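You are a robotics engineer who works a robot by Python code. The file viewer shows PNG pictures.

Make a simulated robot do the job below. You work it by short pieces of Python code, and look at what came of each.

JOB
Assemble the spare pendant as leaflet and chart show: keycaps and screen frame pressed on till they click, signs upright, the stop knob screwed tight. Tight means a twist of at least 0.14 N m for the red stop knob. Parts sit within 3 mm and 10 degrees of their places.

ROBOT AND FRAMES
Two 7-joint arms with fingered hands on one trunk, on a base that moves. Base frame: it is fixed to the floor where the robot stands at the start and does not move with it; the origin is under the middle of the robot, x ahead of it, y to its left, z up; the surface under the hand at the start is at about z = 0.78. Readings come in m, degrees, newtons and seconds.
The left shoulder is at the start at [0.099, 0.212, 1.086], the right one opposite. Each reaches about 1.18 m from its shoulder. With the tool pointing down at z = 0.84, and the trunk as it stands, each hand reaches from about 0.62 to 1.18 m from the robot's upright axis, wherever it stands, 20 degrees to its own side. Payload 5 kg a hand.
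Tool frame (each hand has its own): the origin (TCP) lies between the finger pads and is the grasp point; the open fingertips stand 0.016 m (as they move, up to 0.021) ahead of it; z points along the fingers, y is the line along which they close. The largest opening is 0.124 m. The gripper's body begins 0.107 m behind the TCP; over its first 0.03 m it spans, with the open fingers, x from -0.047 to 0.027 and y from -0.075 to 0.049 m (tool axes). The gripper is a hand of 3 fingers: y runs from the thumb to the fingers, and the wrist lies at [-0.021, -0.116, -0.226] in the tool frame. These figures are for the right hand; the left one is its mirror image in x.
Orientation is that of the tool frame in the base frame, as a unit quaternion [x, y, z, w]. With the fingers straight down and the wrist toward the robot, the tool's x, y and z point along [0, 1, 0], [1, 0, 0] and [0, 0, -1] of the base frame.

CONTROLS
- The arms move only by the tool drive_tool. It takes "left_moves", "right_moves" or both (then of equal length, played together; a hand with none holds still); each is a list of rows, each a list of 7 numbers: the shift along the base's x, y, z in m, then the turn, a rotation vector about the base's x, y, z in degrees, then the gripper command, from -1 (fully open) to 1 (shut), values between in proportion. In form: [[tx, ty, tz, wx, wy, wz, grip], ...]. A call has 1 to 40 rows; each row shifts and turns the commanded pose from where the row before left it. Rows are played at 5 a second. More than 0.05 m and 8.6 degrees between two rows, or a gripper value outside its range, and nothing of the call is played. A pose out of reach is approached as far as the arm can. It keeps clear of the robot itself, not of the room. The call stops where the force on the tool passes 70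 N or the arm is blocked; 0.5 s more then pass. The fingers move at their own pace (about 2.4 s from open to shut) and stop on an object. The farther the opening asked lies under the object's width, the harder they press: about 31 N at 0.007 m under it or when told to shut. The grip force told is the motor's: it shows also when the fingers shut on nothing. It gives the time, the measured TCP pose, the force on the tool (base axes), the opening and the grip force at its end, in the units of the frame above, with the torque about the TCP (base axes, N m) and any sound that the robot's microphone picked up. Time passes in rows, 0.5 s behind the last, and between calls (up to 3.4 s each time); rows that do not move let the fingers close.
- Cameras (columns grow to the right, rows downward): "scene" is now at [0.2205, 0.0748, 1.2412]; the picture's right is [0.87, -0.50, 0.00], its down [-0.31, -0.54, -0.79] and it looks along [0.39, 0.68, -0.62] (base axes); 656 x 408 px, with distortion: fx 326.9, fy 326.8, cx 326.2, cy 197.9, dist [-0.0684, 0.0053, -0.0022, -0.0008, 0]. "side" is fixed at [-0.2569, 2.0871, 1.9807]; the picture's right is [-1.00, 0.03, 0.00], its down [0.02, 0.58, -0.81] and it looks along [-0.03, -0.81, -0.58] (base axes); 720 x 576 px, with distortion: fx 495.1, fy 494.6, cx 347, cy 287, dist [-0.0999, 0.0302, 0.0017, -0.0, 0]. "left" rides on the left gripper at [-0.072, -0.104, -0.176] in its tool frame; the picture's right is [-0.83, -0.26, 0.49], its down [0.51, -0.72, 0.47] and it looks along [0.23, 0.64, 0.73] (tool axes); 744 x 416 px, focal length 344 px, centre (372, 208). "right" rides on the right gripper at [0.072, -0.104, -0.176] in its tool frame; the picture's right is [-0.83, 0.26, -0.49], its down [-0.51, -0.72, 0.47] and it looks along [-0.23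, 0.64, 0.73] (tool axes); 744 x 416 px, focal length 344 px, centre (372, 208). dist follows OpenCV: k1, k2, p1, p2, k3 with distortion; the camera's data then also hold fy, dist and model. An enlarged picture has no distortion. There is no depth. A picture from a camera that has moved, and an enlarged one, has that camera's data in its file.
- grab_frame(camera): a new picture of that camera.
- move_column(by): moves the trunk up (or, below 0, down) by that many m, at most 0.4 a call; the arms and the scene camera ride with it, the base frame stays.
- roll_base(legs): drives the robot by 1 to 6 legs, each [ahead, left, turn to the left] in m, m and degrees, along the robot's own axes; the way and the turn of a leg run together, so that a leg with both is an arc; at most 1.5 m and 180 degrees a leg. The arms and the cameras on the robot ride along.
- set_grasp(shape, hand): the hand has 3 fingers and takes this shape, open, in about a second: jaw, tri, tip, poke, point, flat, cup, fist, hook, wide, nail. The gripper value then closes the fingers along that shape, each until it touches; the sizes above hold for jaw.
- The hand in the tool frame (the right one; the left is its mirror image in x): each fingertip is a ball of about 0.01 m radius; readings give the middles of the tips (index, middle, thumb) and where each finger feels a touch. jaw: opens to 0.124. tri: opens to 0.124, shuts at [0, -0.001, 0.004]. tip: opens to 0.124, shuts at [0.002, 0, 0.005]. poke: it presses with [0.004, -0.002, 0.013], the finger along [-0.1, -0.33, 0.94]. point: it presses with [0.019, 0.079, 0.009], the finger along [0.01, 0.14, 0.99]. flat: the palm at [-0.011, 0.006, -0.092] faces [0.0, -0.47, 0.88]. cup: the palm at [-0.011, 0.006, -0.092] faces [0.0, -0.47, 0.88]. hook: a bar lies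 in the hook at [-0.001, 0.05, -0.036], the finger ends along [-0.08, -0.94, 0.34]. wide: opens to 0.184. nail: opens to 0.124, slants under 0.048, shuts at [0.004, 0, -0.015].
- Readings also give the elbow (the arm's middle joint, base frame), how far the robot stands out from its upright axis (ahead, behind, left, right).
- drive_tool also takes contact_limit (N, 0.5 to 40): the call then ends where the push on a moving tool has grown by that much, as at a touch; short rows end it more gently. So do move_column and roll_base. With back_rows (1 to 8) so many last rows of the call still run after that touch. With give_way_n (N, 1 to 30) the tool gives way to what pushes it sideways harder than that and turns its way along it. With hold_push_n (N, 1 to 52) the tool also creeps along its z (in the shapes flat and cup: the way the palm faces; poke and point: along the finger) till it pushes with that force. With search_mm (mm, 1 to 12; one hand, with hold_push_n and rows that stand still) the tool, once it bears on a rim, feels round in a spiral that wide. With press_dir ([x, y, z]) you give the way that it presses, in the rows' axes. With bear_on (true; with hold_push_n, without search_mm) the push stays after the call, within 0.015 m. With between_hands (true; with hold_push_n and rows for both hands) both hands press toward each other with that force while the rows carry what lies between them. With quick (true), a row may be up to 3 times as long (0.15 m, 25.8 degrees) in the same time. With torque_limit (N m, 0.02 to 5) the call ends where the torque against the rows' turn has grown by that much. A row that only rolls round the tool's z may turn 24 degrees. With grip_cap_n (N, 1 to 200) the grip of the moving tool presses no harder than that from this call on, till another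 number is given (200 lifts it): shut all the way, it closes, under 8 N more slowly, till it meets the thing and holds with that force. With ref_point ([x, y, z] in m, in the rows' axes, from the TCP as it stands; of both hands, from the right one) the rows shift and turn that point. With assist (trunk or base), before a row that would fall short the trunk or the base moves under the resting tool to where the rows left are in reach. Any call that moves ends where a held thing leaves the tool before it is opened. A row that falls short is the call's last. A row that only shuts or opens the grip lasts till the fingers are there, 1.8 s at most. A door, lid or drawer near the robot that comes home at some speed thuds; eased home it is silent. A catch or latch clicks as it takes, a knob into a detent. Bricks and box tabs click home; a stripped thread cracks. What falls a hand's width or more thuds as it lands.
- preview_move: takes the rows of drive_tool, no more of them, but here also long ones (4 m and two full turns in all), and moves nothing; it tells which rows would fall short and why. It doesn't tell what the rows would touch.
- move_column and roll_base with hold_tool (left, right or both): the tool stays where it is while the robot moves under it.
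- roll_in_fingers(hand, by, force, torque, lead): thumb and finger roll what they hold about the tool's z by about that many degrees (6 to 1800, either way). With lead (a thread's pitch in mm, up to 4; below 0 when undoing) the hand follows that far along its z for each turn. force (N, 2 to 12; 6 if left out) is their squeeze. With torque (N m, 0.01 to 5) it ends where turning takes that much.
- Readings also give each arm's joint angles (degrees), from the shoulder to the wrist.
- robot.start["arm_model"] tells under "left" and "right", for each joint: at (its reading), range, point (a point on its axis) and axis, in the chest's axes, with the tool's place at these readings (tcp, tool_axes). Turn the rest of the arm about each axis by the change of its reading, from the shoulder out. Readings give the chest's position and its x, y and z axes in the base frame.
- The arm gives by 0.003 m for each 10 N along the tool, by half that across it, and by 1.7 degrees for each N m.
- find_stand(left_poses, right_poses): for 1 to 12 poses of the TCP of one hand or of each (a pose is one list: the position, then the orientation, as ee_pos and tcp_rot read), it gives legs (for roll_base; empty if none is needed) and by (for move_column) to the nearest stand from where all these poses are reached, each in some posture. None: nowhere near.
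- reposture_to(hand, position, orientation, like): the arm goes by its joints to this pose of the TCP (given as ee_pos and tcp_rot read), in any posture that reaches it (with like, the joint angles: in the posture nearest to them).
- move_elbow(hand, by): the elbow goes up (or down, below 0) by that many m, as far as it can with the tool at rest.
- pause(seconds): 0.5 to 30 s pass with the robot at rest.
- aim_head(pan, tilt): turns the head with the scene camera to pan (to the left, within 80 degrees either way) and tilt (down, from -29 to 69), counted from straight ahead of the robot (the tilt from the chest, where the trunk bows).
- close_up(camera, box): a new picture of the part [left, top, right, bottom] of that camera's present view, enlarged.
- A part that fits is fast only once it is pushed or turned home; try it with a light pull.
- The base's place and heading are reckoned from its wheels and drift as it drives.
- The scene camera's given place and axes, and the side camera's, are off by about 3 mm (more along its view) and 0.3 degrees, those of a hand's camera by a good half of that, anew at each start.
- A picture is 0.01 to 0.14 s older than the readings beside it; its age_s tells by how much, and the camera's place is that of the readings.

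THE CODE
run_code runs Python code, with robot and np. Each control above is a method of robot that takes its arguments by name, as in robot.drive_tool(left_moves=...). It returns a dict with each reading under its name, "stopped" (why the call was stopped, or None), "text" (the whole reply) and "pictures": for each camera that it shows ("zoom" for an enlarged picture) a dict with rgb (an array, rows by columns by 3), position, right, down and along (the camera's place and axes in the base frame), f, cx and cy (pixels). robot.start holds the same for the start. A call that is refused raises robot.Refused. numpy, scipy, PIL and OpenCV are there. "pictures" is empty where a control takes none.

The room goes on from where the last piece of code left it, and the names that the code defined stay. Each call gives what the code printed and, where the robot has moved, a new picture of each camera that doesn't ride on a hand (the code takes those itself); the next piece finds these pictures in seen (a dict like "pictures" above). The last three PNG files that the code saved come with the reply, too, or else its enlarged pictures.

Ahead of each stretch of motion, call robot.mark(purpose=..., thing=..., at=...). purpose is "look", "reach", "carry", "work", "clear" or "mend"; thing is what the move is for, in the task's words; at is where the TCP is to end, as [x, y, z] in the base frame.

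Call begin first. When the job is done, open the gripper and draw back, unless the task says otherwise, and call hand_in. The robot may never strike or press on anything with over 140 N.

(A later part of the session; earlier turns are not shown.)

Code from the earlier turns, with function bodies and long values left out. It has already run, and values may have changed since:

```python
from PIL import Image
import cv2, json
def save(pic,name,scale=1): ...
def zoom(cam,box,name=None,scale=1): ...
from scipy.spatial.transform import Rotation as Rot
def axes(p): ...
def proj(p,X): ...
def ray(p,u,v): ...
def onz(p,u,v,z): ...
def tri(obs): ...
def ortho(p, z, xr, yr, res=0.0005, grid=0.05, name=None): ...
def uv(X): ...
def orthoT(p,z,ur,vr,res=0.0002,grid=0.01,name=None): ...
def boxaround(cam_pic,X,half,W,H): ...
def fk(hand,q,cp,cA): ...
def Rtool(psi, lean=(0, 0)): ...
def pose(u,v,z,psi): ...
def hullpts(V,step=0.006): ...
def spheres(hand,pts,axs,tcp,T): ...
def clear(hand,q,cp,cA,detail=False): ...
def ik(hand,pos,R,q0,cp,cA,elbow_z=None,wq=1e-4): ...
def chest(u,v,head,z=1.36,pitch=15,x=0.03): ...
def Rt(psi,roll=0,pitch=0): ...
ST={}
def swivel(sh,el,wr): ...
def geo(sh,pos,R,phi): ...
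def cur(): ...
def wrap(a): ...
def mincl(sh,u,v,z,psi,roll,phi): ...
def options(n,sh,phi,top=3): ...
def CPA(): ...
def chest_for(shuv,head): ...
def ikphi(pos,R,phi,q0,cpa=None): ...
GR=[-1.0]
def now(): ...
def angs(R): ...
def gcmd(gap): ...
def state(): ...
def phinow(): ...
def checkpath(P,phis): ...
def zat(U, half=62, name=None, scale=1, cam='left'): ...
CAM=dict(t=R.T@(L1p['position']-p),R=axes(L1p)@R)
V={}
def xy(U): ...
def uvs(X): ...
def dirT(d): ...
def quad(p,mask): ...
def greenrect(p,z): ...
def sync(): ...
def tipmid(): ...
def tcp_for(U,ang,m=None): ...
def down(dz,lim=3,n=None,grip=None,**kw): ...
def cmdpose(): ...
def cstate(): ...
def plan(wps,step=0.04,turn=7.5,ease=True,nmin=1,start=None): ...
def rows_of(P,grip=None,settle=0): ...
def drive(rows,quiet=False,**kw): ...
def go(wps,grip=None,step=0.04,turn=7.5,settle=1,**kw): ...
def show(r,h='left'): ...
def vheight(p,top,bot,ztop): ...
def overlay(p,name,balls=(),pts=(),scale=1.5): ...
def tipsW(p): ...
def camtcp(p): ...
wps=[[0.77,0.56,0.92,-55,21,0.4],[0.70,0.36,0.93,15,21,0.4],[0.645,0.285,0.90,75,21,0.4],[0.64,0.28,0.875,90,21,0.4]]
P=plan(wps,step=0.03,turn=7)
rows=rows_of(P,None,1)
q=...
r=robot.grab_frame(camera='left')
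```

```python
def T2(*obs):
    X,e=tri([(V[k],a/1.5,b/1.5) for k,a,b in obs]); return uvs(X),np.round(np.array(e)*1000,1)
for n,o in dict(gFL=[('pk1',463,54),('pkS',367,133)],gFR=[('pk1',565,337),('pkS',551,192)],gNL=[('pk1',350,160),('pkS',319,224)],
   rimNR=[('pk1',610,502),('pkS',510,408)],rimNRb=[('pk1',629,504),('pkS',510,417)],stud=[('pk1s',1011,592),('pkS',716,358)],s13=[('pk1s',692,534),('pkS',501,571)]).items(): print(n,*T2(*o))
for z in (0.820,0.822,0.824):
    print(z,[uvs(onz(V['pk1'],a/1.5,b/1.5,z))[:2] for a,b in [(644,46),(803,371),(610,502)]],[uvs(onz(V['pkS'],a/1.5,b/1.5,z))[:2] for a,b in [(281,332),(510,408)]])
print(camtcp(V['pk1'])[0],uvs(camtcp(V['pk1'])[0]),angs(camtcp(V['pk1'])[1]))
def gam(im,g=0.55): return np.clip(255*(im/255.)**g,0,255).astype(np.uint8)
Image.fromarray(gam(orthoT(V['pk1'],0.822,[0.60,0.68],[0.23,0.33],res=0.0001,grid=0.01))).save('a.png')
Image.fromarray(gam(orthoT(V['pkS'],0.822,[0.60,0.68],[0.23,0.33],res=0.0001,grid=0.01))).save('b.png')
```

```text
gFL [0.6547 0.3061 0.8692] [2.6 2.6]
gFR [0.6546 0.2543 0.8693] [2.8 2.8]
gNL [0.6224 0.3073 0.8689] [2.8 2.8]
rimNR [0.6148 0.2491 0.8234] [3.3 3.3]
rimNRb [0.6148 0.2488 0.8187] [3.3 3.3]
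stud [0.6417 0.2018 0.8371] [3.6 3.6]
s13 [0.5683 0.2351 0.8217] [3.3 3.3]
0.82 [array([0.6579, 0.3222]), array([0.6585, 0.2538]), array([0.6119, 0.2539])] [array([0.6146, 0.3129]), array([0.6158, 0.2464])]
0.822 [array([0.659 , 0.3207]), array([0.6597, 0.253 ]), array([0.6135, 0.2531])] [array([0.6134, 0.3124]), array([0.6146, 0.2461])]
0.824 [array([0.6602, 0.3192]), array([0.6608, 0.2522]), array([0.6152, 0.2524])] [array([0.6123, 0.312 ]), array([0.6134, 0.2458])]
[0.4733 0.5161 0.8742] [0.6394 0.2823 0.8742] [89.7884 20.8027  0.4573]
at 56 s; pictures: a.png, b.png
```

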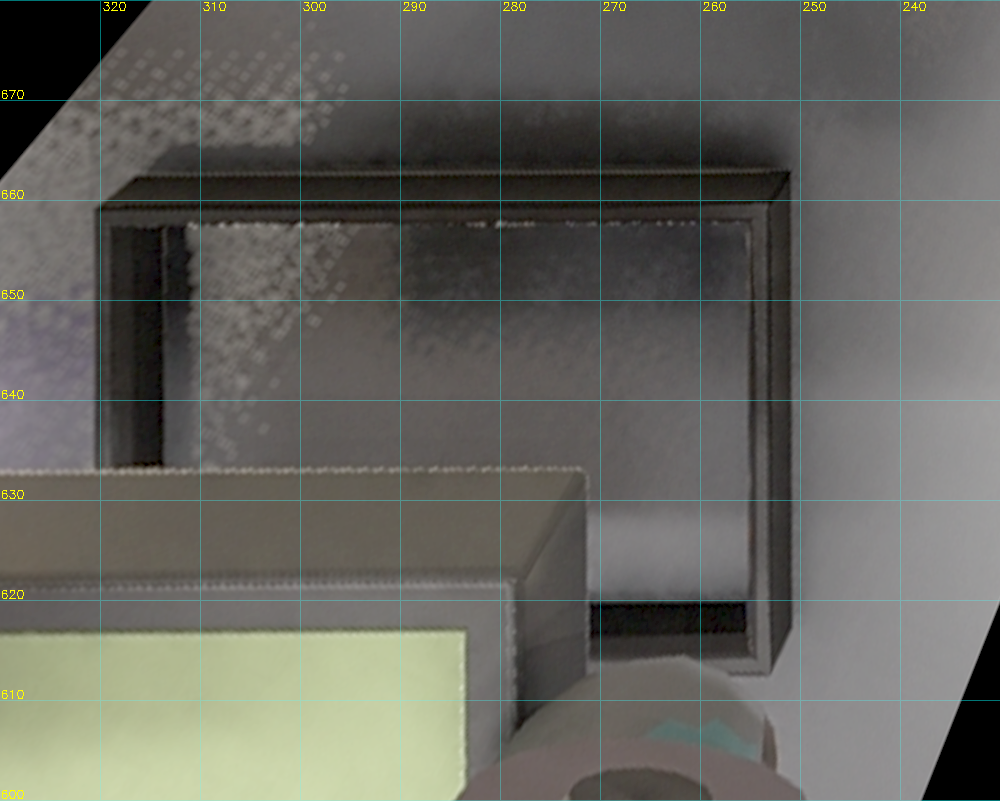

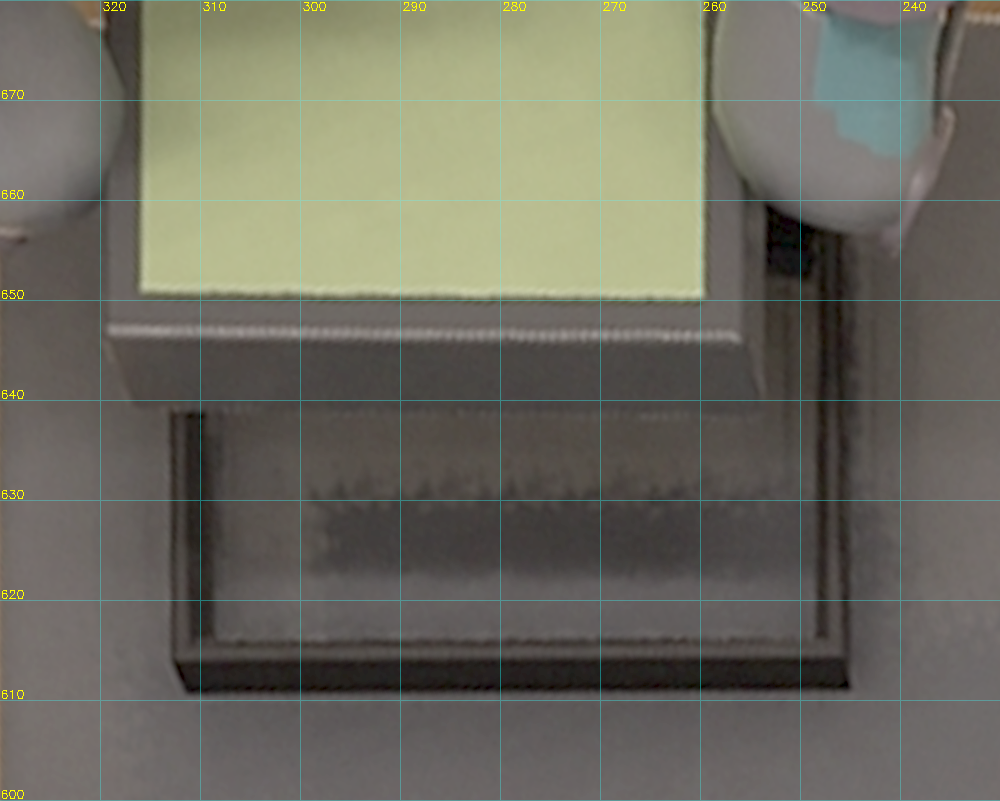

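```python
def greenrect(p,z):
    hsv=cv2.cvtColor(p['rgb'],cv2.COLOR_RGB2HSV); m=(hsv[...,0]>28)&(hsv[...,0]<55)&(hsv[...,1]>50)&(hsv[...,2]>70)
    c=quad(p,m); U=np.array([uvs(onz(p,a,b,z)) for a,b in c])
    (cx,cy),(w,h),a=cv2.minAreaRect((U[:,:2]*1000).astype(np.float32)); return np.array([cx,cy,w,h,a])
print(greenrect(V['pk1'],0.8692),greenrect(V['pkS'],0.8692))
g=greenrect(V['pk1'],0.8692)
d=np.array([0.6373-g[0]/1000,0.286-g[1]/1000]); print(d)
s=cstate(); s[:2]+=d; s[2]-=(0.8692-0.011)-(0.8234+0.004); s[3]+=0.3
w1=s.copy(); w1[2]+=0.012
r=go([w1,s],step=0.012,settle=2)
V['pk3']=zat([0.637,0.28,0.83],120); overlay(V['pk3'],'a.png')
V['pkS3']=zat([0.635,0.27,0.83],55,cam='scene'); overlay(V['pkS3'],'b.png')
zt=0.8234+0.004+0.011
print(greenrect(V['pk3'],zt),greenrect(V['pkS3'],zt),uvs(camtcp(V['pk3'])[0]))
Image.fromarray(gam(orthoT(V['pk3'],0.8234,[0.60,0.68],[0.23,0.33],res=0.0001,grid=0.01))).save('c.png')
```

```text
[638.5205 283.9759  32.1081  53.0311   0.4934] [636.2037 278.1305  52.5239  32.7297  89.7567]
[-0.0012  0.002 ]
t 57.4 stop None uvz [0.638  0.2851 0.8417] Fuvz [-0.2  0.1 -0.6] T [-0.01, -0.02, 0.01] gap 0.0546 gf 8.4
  > left_mean force: [-0.16, -0.27, -0.05]
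  > left_touch: [[0.001, 0.0304, 0.005], -, [-0.0015, -0.0298, 0.0067]]
  > right_mean force: [0.37, 0.23, -0.02]
   angs [90.1 20.8  0.7] err [-0.8  3.  -2.5] q [98, 27, -115, 94, 85, -102, 153] phi 107 [0.06, 0.053, 0.077]
[636.6362 285.6782  32.002   52.4775   0.6597] [633.5041 280.6602  32.7733  52.422    0.1478] [0.6369 0.2846 0.8426]
at 57 s; pictures: scene, side, a.png, b.png, c.png
```

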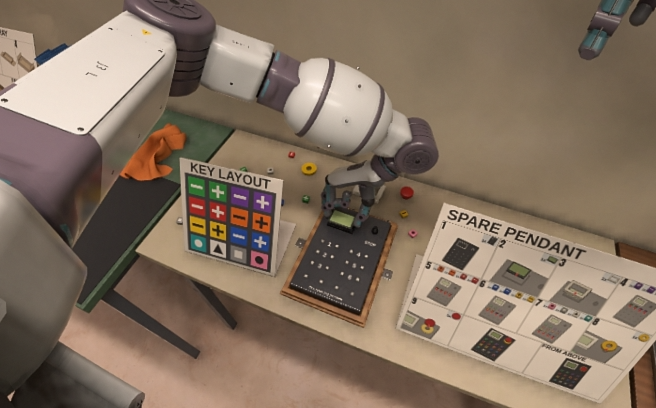

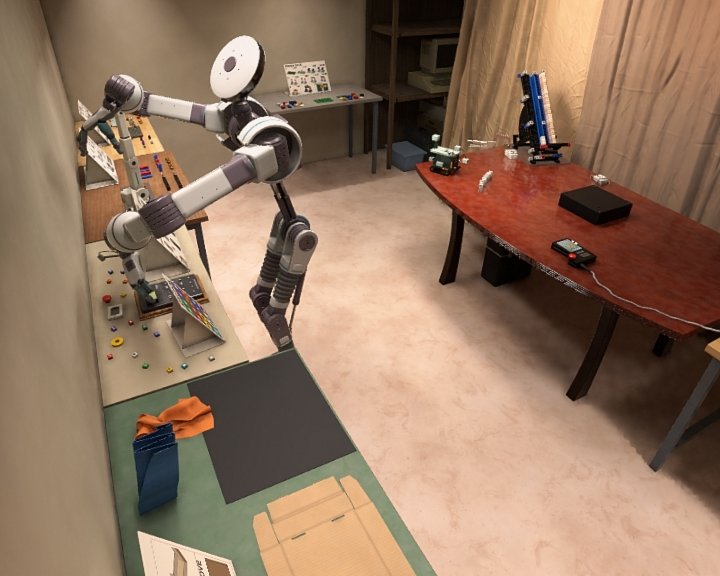

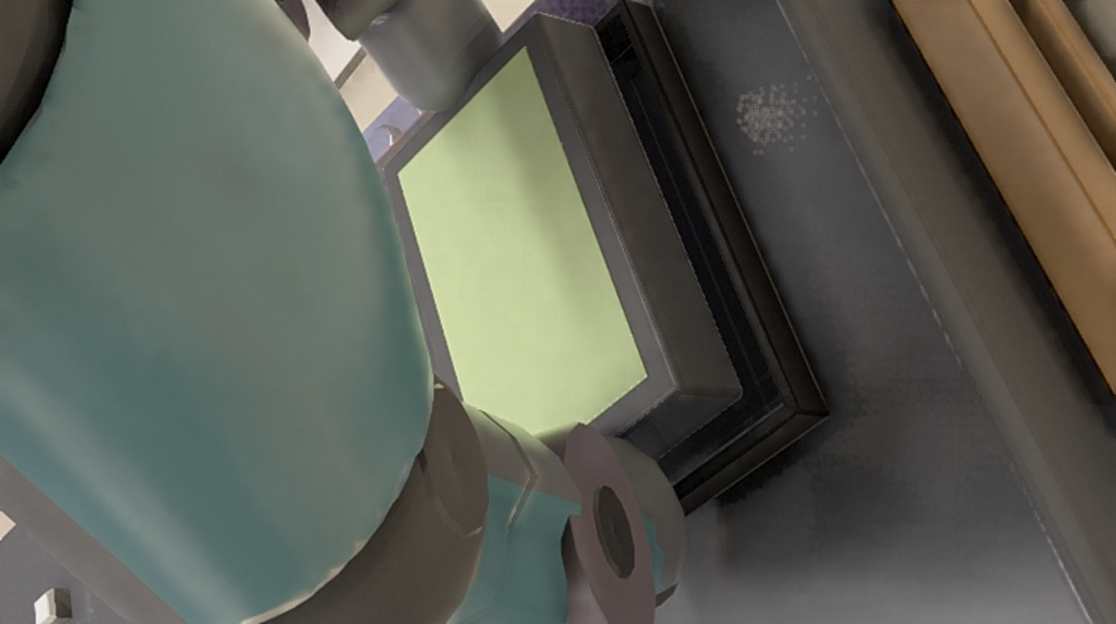

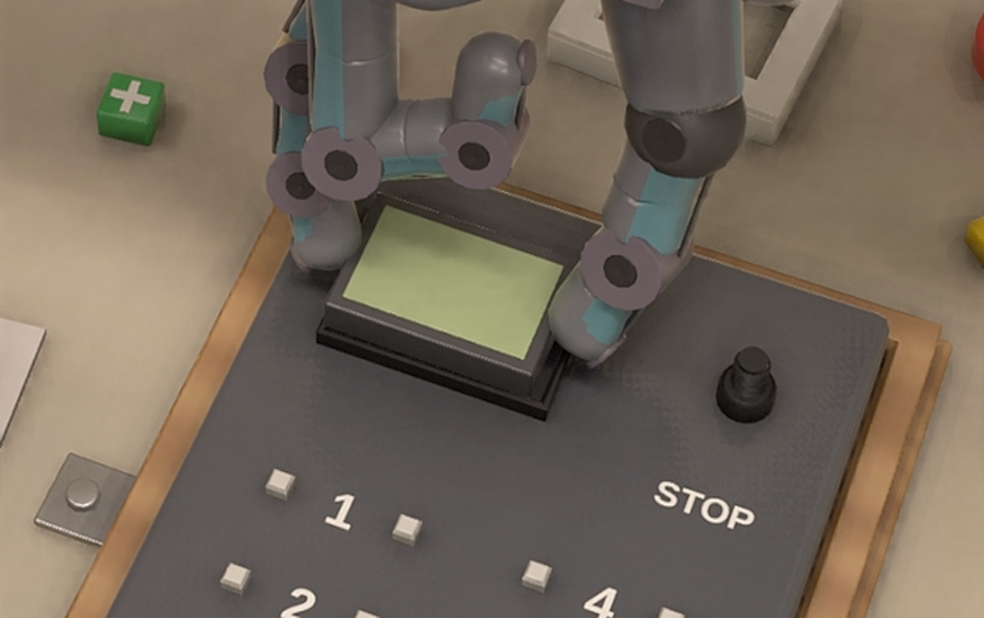

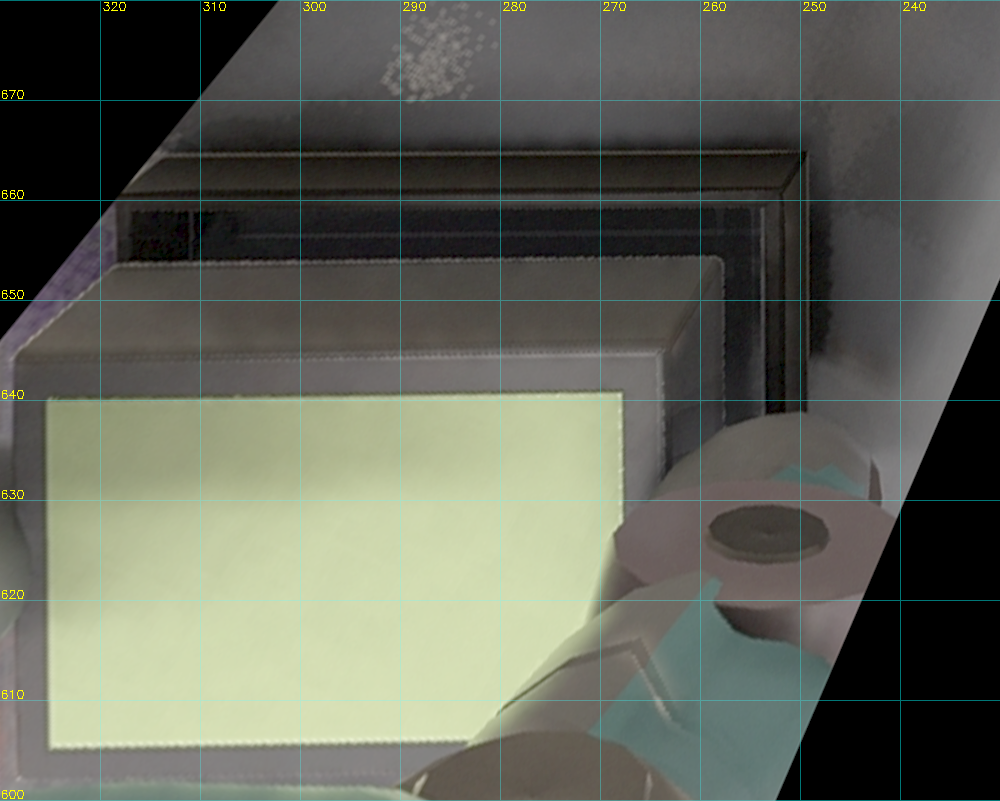

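```python
def trow(du=0,dv=0,dz=0,dpsi=0,g=None):
    d=dirT([du,dv,dz]); return [float(d[0]),float(d[1]),float(d[2]),0,0,float(dpsi),GR[0] if g is None else g]
r=drive([trow(0.002,-0.0013,-0.0005,-0.2),trow()]+[trow(dz=-0.0012)]*10,contact_limit=3)
V['pk4']=zat([0.637,0.28,0.83],120); overlay(V['pk4'],'a.png'); print(uvs(camtcp(V['pk4'])[0]))
V['pkS4']=zat([0.635,0.27,0.83],55,cam='scene'); overlay(V['pkS4'],'b.png')
```

```text
t 59.9 stop stopped in row 10 (left hand): the force on the tool changed by as much as was asked; the commanded pose now lies on the row's line, as far along as the tool got uvz [0.6409 0.2812 0.8363] Fuvz [-0.6  0.7  0.8] T [-0.01, 0.01, -0.02] gap 0.0546 gf 7.9
  > left_touch: [[-0.0003, 0.0304, 0.0066], -, [-0.0014, -0.0305, 0.0062]]
  > stopped in row 10 (left hand): the force on the tool changed by as much as was asked; the commanded pose now lies on the row's line, as far along as the tool got
   angs [89.5 20.8  0.7] err None q [97, 26, -115, 93, 84, -102, 152] phi 107 [0.062, 0.05, 0.076]
[0.6382 0.2834 0.8358]
at 60 s; pictures: scene, side, a.png, b.png
```

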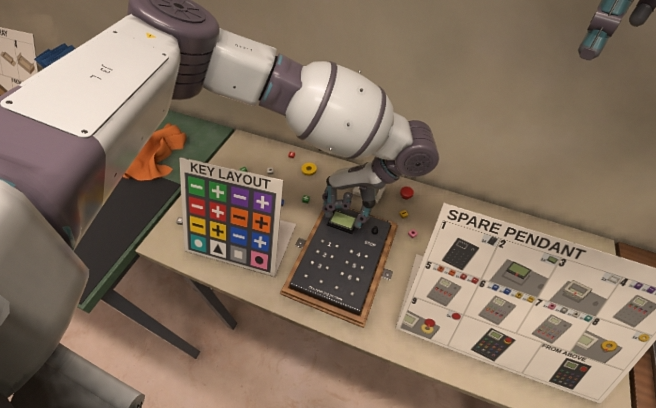

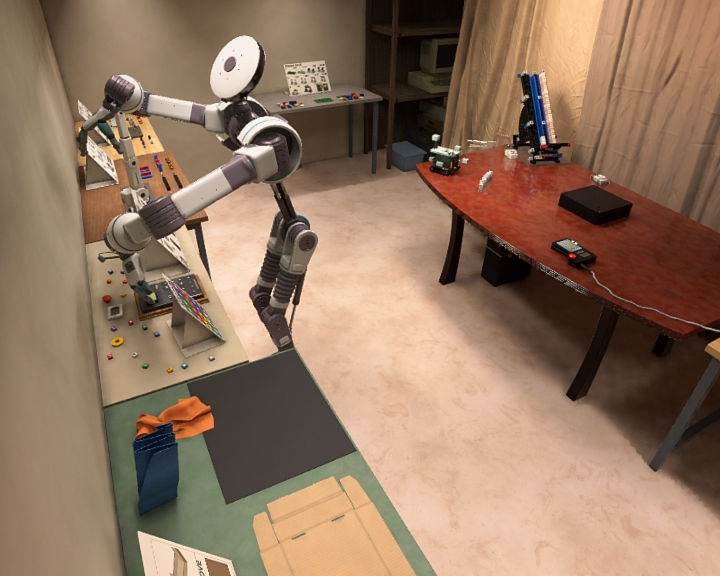

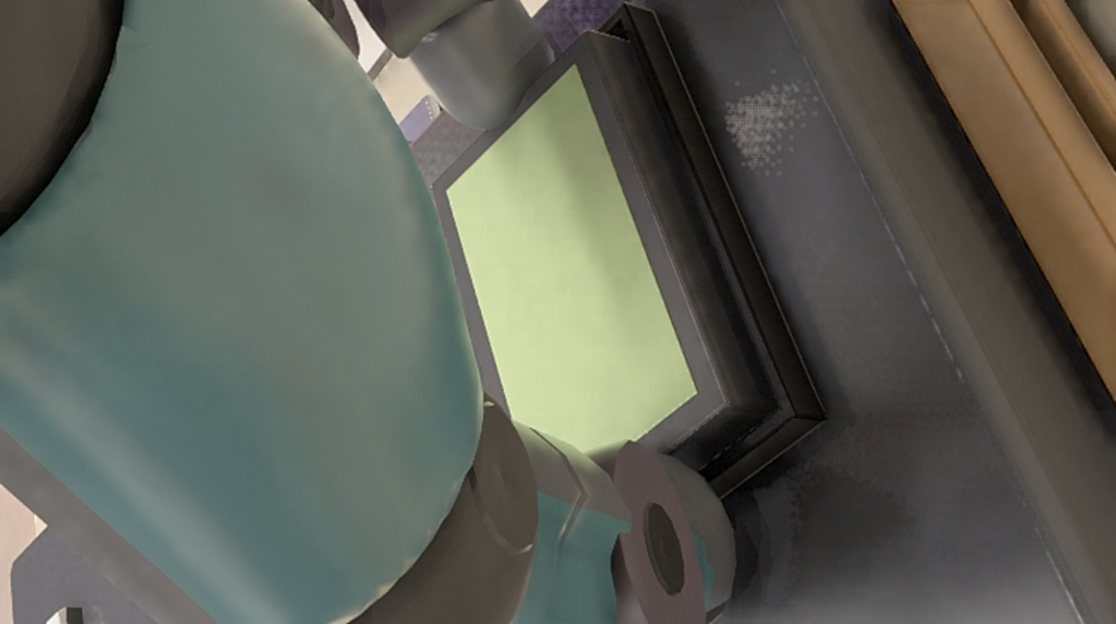

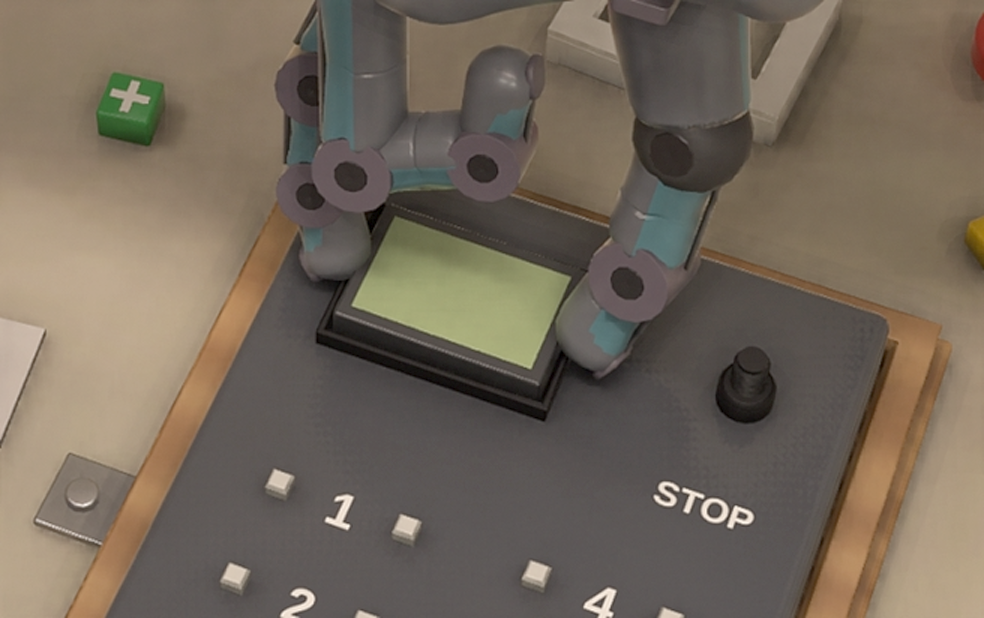

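```python
HANDS=[([0.021,-0.08,-0.178],0.046),([0.012,-0.04,-0.145],0.036),([0.006,0.0,-0.115],0.033),([0.006,0.025,-0.09],0.03),([0.02,0.054,-0.085],0.013),([-0.01,0.054,-0.085],0.013),([0.02,0.052,-0.04],0.015),([-0.006,0.054,-0.04],0.015),([0.018,0.012,-0.035],0.014),([0,-0.04,-0.10],0.024),([0,-0.048,-0.055],0.018),([-0.0755,-0.114,-0.187],0.022),([-0.045,-0.1,-0.185],0.012)]
V['fr0']=zat([0.791,0.257,0.79],130)
robot.mark(purpose='clear',thing='screen',at=[float(x) for x in xy([0.64,0.283,0.87])])
r=drive([trow(g=gcmd(0.068))]*2)
wps=[[0.642,0.283,0.862,89,18,0.6],[0.71,0.27,0.885,87,0,0.6],[0.775,0.258,0.86,86,-16,0.6]]
P=plan(wps,step=0.03); print(checkpath(P,(107,)))
robot.mark(purpose='reach',thing='screen frame',at=[float(x) for x in xy([0.79,0.257,0.797])])
r=drive(rows_of(P,[gcmd(0.068)]*2+[gcmd(0.09)]*(len(P)-2),1))
V['fr1']=zat([0.791,0.257,0.79],150); overlay(V['fr1'],'a.png')
V['pkS5']=zat([0.635,0.27,0.83],55,cam='scene'); overlay(V['pkS5'],'b.png')
Image.fromarray(np.hstack([orthoT(V[k],0.795,[0.74,0.84],[0.205,0.31],res=0.00018,grid=0.01) for k in('fr0','fr1')])).save('c.png')
```

```text
t 61.6 stop None uvz [0.6409 0.2812 0.836 ] Fuvz [1.2 0.1 0.3] T [0.0, -0.02, -0.01] gap 0.0683 gf 0.1
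  > left_mean force: [0.16, -0.12, 0.53]
  > right_mean force: [0.07, 0.0, -0.21]
   angs [89.5 20.8  0.7] err [ 0.   0.  -0.3] q [97, 26, -116, 93, 84, -102, 152] phi 107 [0.059, 0.05, 0.069]
{107: {'chart': (0.059, 'hand', 0), 'leaf': (0.033, 'wrist', 7), 'wall': (0.058, 'hand', 7)}}
t 63.9 stop None uvz [0.7773 0.2592 0.8585] Fuvz [-0.1  0.   0.4] T [0.01, 0.01, -0.03] gap 0.0903 gf 0.0
   angs [ 86.3 -16.    0.6] err [ 2.3  1.2 -1.5] q [99, 25, -116, 96, 56, -93, 171] phi 108 [0.112, 0.035, 0.057]
at 64 s; pictures: scene, side, a.png, b.png, c.png
```

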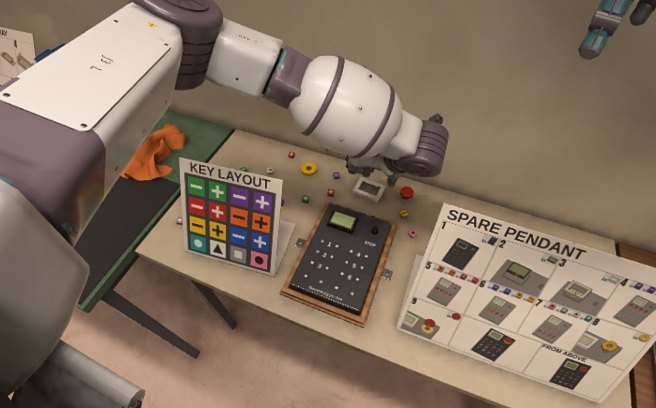

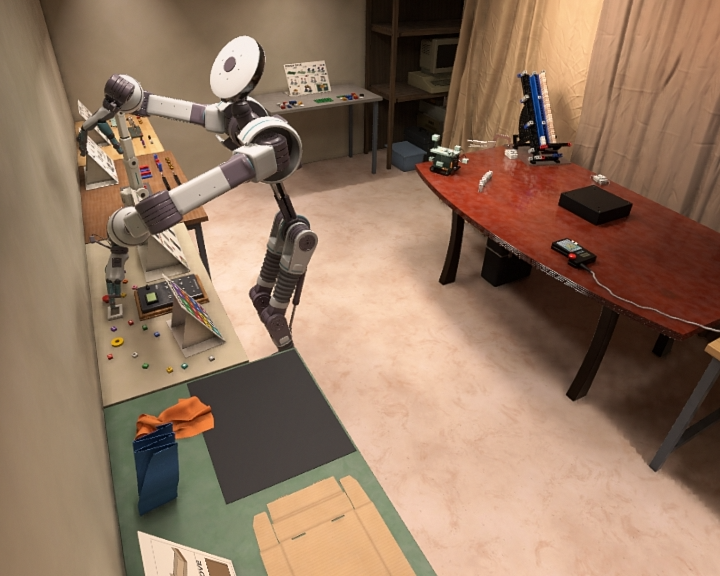

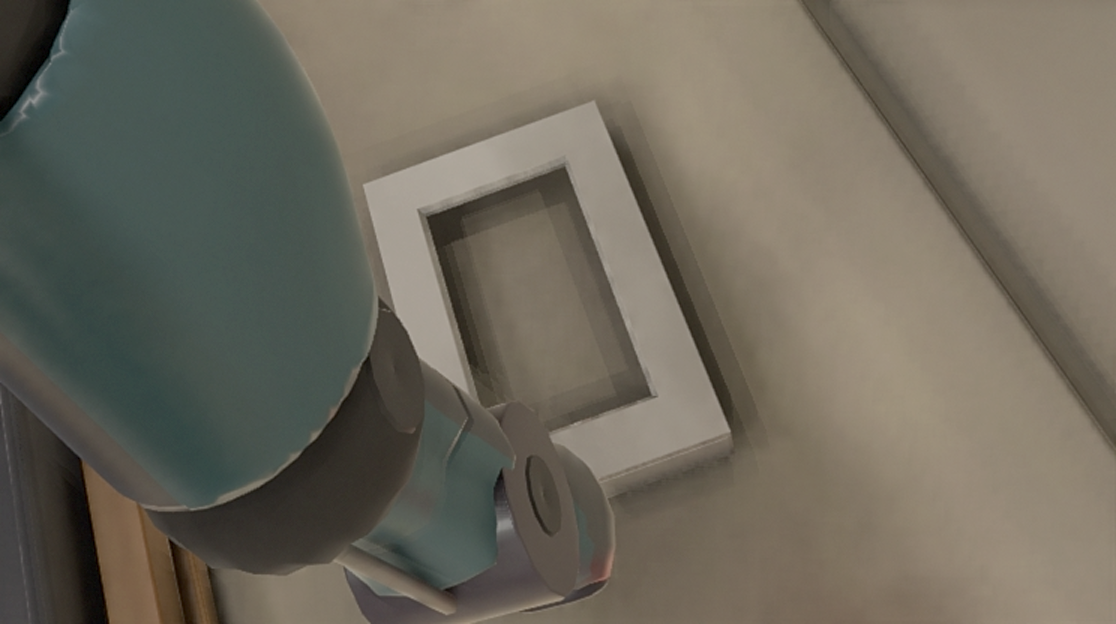

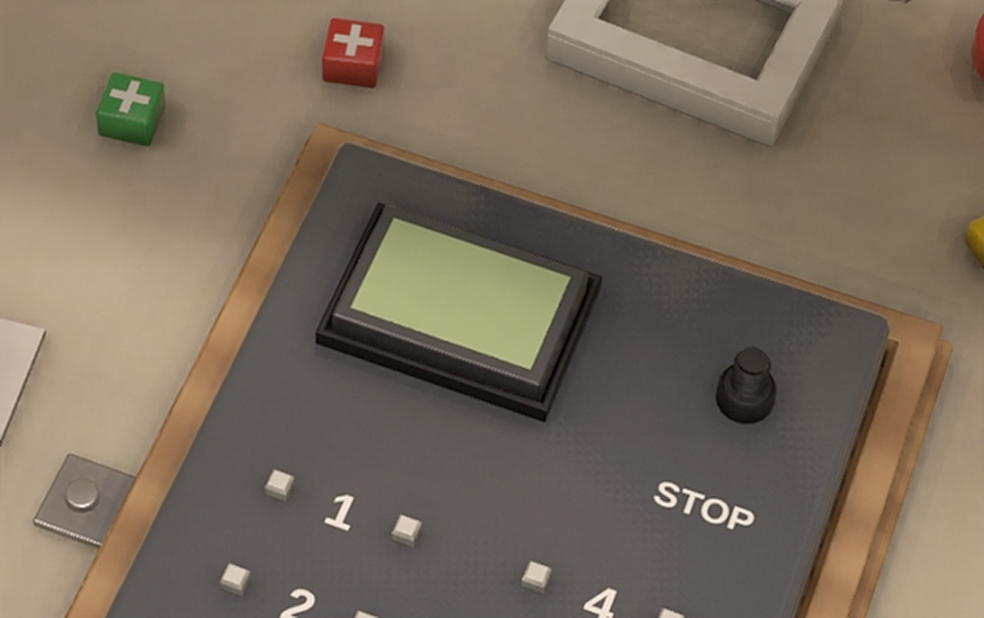

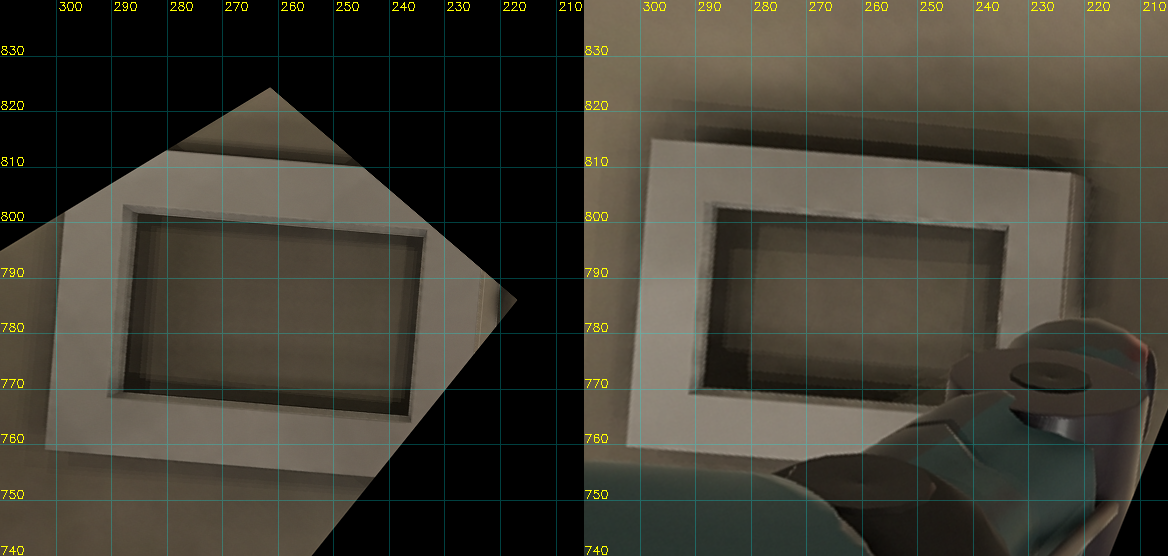

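```python
A=(85.4,-12,0.7)
w=tcp_for([0.7844,0.2605,0.801],A,[0,-0.0005,0.0045]); w1=list(w); w1[2]+=0.02
P=plan([w1,w],step=0.02); print(checkpath(P,(100,108)))
rows=rows_of(P,None,0); print(robot.preview_move(left_moves=rows)['text'])
r=drive(rows)
r=drive([trow(dz=-0.002)]*2+[trow(dz=-0.0012)]*8,contact_limit=3)
V['fr2']=zat([0.785,0.26,0.795],170); overlay(V['fr2'],'a.png')
```

```text
{100: {'chart': (0.065, 'fore', 4), 'leaf': (0.037, 'wrist', 0), 'wall': (0.037, 'hand', 2)}, 108: {'chart': (0.086, 'fore', 4), 'leaf': (0.037, 'wrist', 0), 'wall': (0.037, 'hand', 2)}}
every row is in reach
left fingertips at the last pose, as now bent (base frame): [[0.596, 0.607, 0.799], [0.591, 0.544, 0.858], [0.632, 0.502, 0.802]]
t 65.3 stop None uvz [0.7828 0.2622 0.8048] Fuvz [0.7 0.6 0.3] T [0.0, 0.0, 0.0] gap 0.0903 gf 0.2
   angs [ 85.6 -12.1   0.6] err [-0.7  1.1 -0.6] q [95, 23, -117, 89, 57, -90, 166] phi 108 [0.086, 0.046, 0.037]
t 67.4 stop stopped in row 8 (left hand): the force on the tool changed by as much as was asked; the commanded pose now lies on the row's line, as far along as the tool got uvz [0.7839 0.2601 0.7951] Fuvz [ 0.8 -0.8  1.1] T [0.06, 0.02, -0.01] gap 0.0904 gf 0.1
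  > left_touch: [[0.0074, 0.06, 0.0133], -, -]
  > stopped in row 8 (left hand): the force on the tool changed by as much as was asked; the commanded pose now lies on the row's line, as far along as the tool got
   angs [ 85.6 -12.1   0.6] err None q [93, 23, -115, 88, 55, -91, 165] phi 106 [0.074, 0.045, 0.037]
at 67 s; pictures: scene, side, a.png
```

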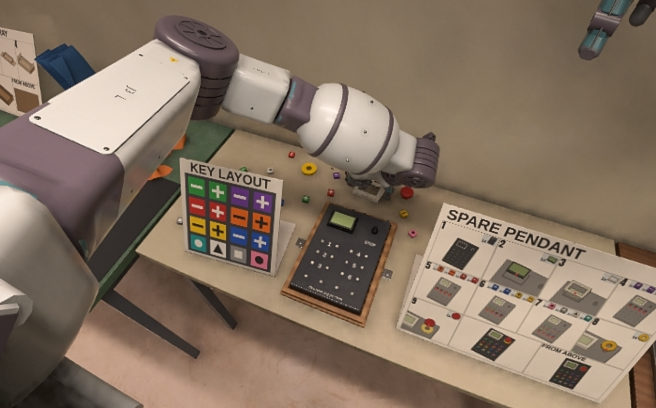

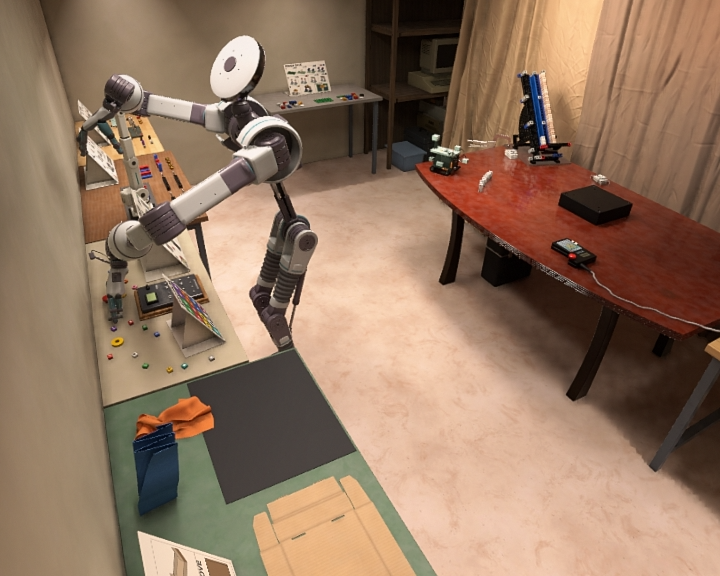

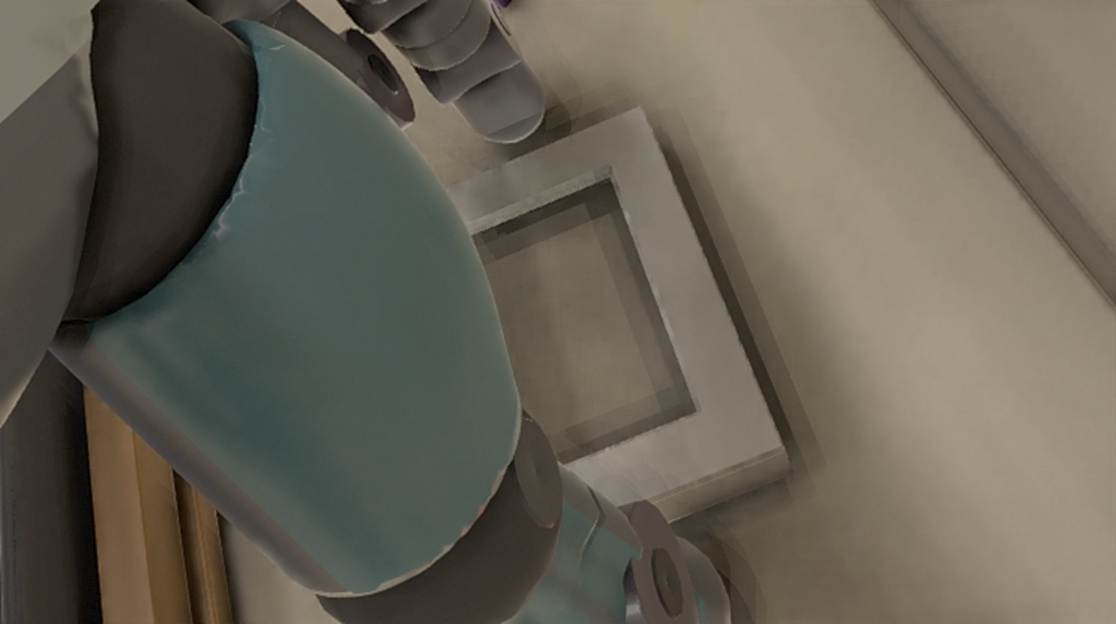

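```python
r=drive([trow(dz=0.0007,g=gcmd(0.066))]+[trow(g=gcmd(0.066))],grip_cap_n=10); print(r['left_fingertips'])
V['fr3']=zat([0.785,0.26,0.795],170)
assert 0.068<r['left_finger_gap']<0.078
robot.mark(purpose='carry',thing='screen frame',at=[float(x) for x in xy([0.637,0.283,0.84])])
s=cstate()
w1=s.copy(); w1[2]+=0.02
wps=[w1,[0.75,0.265,0.86,86.5,-12,0.7],[0.67,0.28,0.872,89.5,-12,0.7],[0.637,0.283,0.862,90.2,-12,0.7]]
P=plan(wps,step=0.022); print(checkpath(P,(100,108)))
rows=rows_of(P,None,2); t=robot.preview_move(left_moves=rows)['text']; print(t)
assert 'every row' in t
r=drive(rows)
V['fr4']=zat([0.637,0.283,0.845],170); overlay(V['fr4'],'a.png')
V['frS4']=zat([0.635,0.27,0.84],55,cam='scene'); overlay(V['frS4'],'b.png')
V['frD4']=zat([0.635,0.27,0.84],60,cam='side'); overlay(V['frD4'],'c.png')
```

```text
t 68.7 stop None uvz [0.7834 0.2614 0.7955] Fuvz [0.1 0.2 1.3] T [0.12, 0.08, -0.02] gap 0.0702 gf 9.8
  > left_touch: [[0.0022, 0.0399, 0.0068], -, [0.0003, -0.0387, 0.0041]]
   angs [ 85.6 -12.2   0.4] err [-0.4  1.3 -0.3] q [93, 23, -115, 88, 55, -91, 165] phi 106 [0.074, 0.044, 0.037]
[[-0.0004, 0.0442, 0.005], [0.0129, -0.0048, -0.0615], [0.0, -0.0459, 0.0041]]
{100: {'chart': (0.047, 'hand', 10), 'leaf': (0.026, 'wrist', 5), 'wall': (0.037, 'hand', 0)}, 108: {'chart': (0.047, 'hand', 10), 'leaf': (0.027, 'wrist', 5), 'wall': (0.037, 'hand', 0)}}
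every row is in reach
left fingertips at the last pose, as now bent (base frame): [[0.453, 0.558, 0.856], [0.448, 0.503, 0.919], [0.489, 0.475, 0.859]]
t 71.7 stop None uvz [0.637  0.2835 0.8626] Fuvz [ 0.9 -0.4  0.2] T [0.02, 0.04, -0.01] gap 0.07 gf 10.1
  > left_mean force: [0.03, 0.0, -0.26]
  > left_touch: [[0.0008, 0.0374, 0.0048], -, [-0.0014, -0.038, 0.0041]]
  > right_mean force: [-0.03, -0.42, -0.26]
   angs [ 90.3 -11.8   1.2] err [-0.   0.5  0.6] q [80, 37, -95, 114, 46, -114, 172] phi 85 [0.046, 0.045, 0.174]
at 72 s; pictures: scene, side, a.png, b.png, c.png
```

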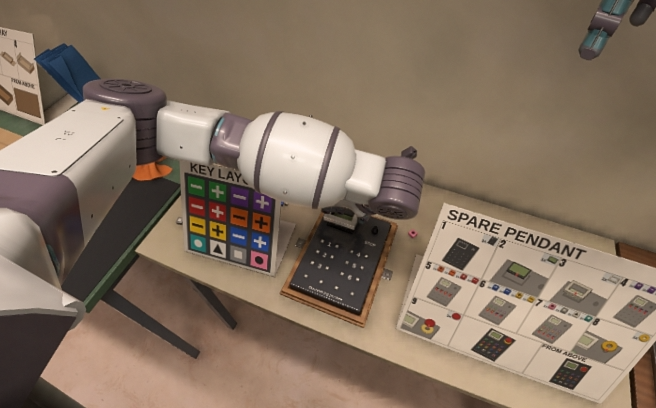

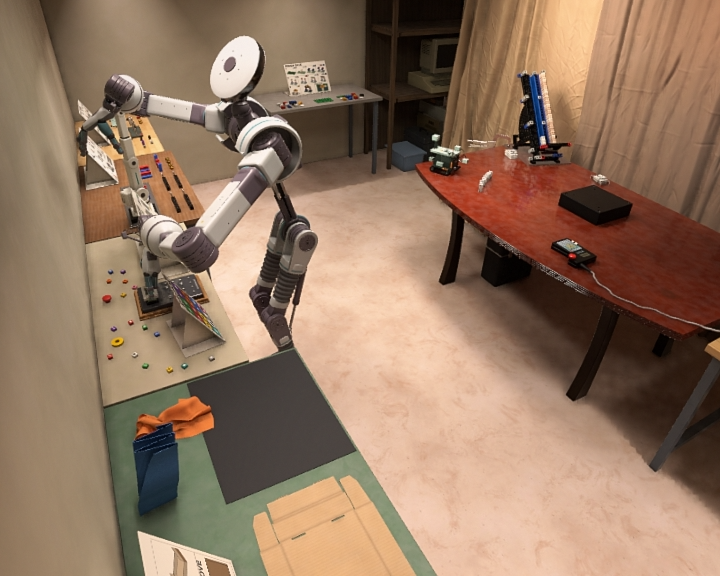

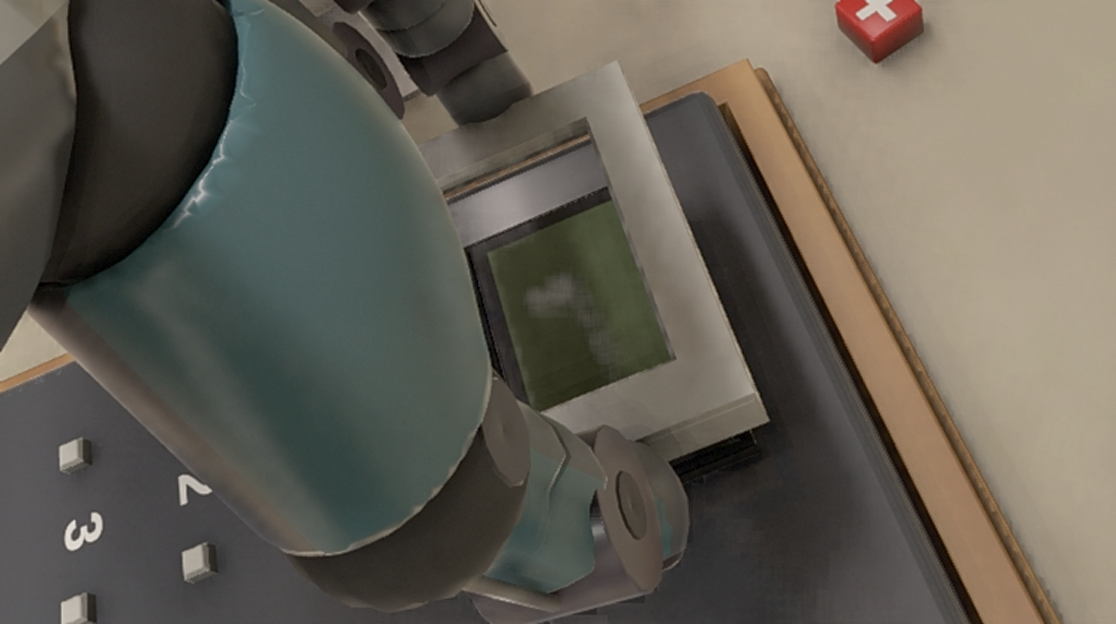

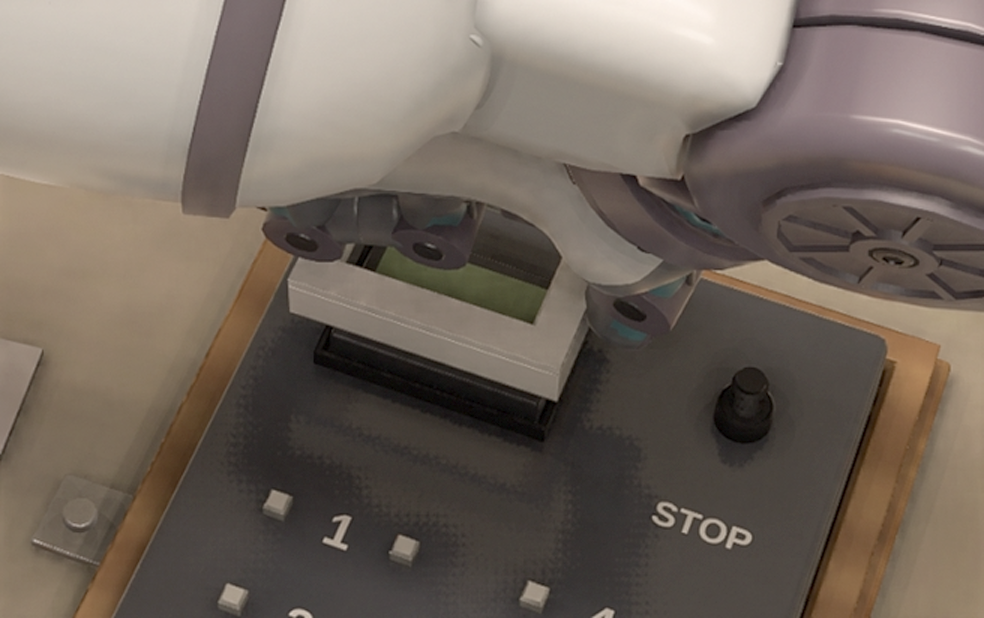

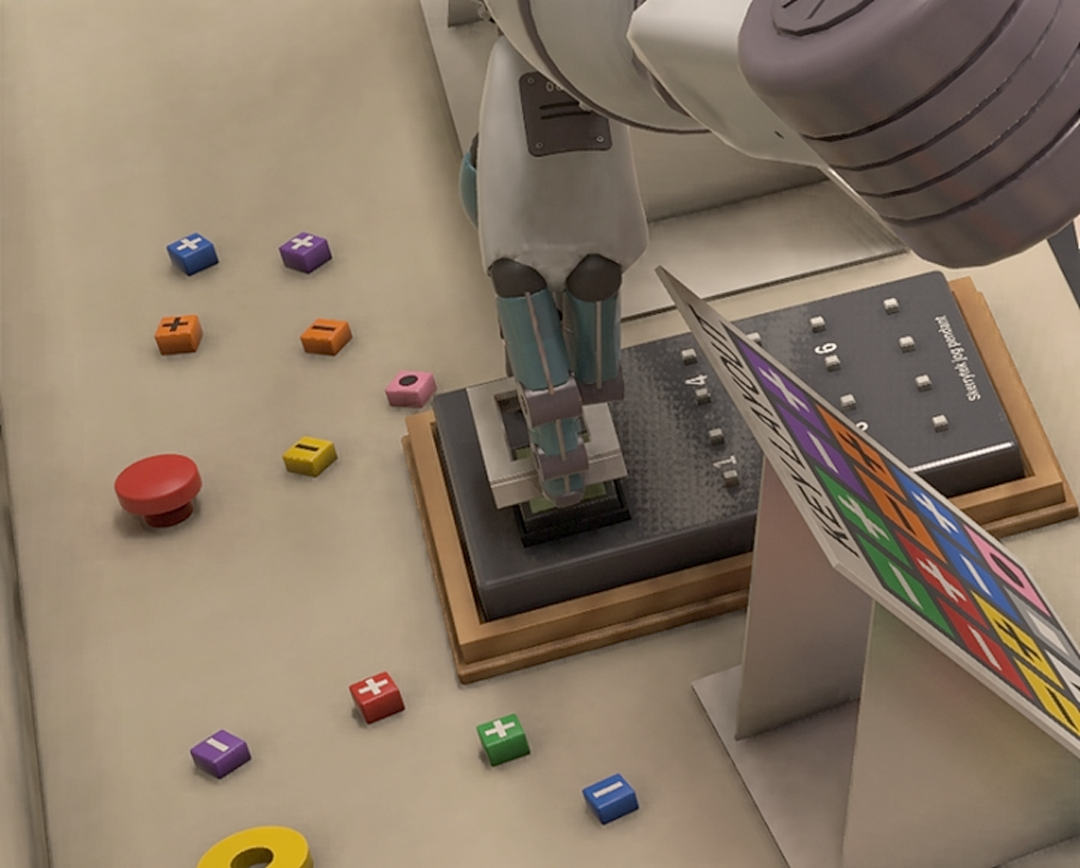

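```python
def U2(k,a,b,z): return uvs(onz(V[k],a/1.5,b/1.5,z))[:2]
t3=uvs(camtcp(V['fr3'])[0]); t4=uvs(camtcp(V['fr4'])[0]); print(t3,t4,angs(camtcp(V['fr3'])[1]),angs(camtcp(V['fr4'])[1]))
zt=0.795+t4[2]-t3[2]; print(zt)
print('hand frame FL,FR',U2('fr4',617,61,zt),U2('fr4',754,393,zt),'win',U2('fr4',587,118,zt),U2('fr4',676,358,zt),'green NL',U2('fr4',487,254,0.8297))
print(vheight(V['fr4'],(754/1.5,393/1.5),(769/1.5,422/1.5),zt))
print('scene frame',U2('frS4',289,278,zt),U2('frS4',557,367,zt),'bot',U2('frS4',289,310,zt-0.0145),U2('frS4',558,400,zt-0.0145),'rim',U2('frS4',314,352,0.8234),U2('frS4',543,429,0.8234))
print('green in pocket',greenrect(V['pk4'],0.8297),greenrect(V['pkS5'],0.8297))
Image.fromarray(np.hstack([gam(orthoT(V['fr4'],z,[0.595,0.68],[0.235,0.335],res=0.00016,grid=0.01),0.7) for z in(zt,0.8234)])).save('a.png')
q=np.array(ST['left_joint angles'])
for phi in (75,80,85,90,95,100):
    q1,e=ikphi(xy([0.637,0.283,0.833]),Rt(90.2,-12,0.7),phi,q); print(phi,np.round(q1),clear('left',q1,*CPA(),True))
print(robot.preview_move(left_moves=[trow(dz=-0.01)]*3)['text']); print(ST['chest position'])
```

```text
[0.7815 0.2621 0.7954] [0.6343 0.2842 0.8612] [ 85.6764 -12.0969   0.5672] [ 90.4541 -11.8608   1.1821]
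0.8608675193049312
hand frame FL,FR [0.665  0.3226] [0.6649 0.2481] win [0.655  0.3124] [0.6547 0.2588] green NL [0.6204 0.3102]
(array([0.6649, 0.2481, 0.8609]), array([0.6649, 0.2482, 0.8439]))
scene frame [0.61   0.3184] [0.6108 0.2438] bot [0.6094 0.3182] [0.6103 0.2423] rim [0.6132 0.3125] [0.6141 0.2462]
green in pocket [636.2072 285.9622  32.6099  53.306    0.4272] [636.6106 279.1272  32.6107  52.6153   0.0965]
75 [  68.   36.  -84.  112.   36. -119.  165.] {'chart': (0.016, 'fore'), 'leaf': (0.036, 'wrist'), 'wall': (0.174, 'hand')}
80 [  73.   36.  -90.  112.   40. -116.  169.] {'chart': (0.022, 'fore'), 'leaf': (0.036, 'wrist'), 'wall': (0.174, 'hand')}
85 [  78.   36.  -96.  112.   44. -113.  172.] {'chart': (0.029, 'fore'), 'leaf': (0.034, 'wrist'), 'wall': (0.174, 'hand')}
90 [  83.   35. -102.  112.   48. -110.  176.] {'chart': (0.038, 'fore'), 'leaf': (0.033, 'wrist'), 'wall': (0.174, 'hand')}
95 [  88.   34. -108.  112.   51. -107.  179.] {'chart': (0.047, 'hand'), 'leaf': (0.032, 'wrist'), 'wall': (0.174, 'hand')}
100 [  92.   33. -113.  112.   55. -103.  181.] {'chart': (0.047, 'hand'), 'leaf': (0.031, 'wrist'), 'wall': (0.174, 'hand')}
every row is in reach
left fingertips at the last pose, as now bent (base frame): [[0.453, 0.558, 0.826], [0.446, 0.503, 0.898], [0.489, 0.475, 0.829]]
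[0.0314, 0.1454, 1.3465]
at 72 s; pictures: scene, side, a.png
```

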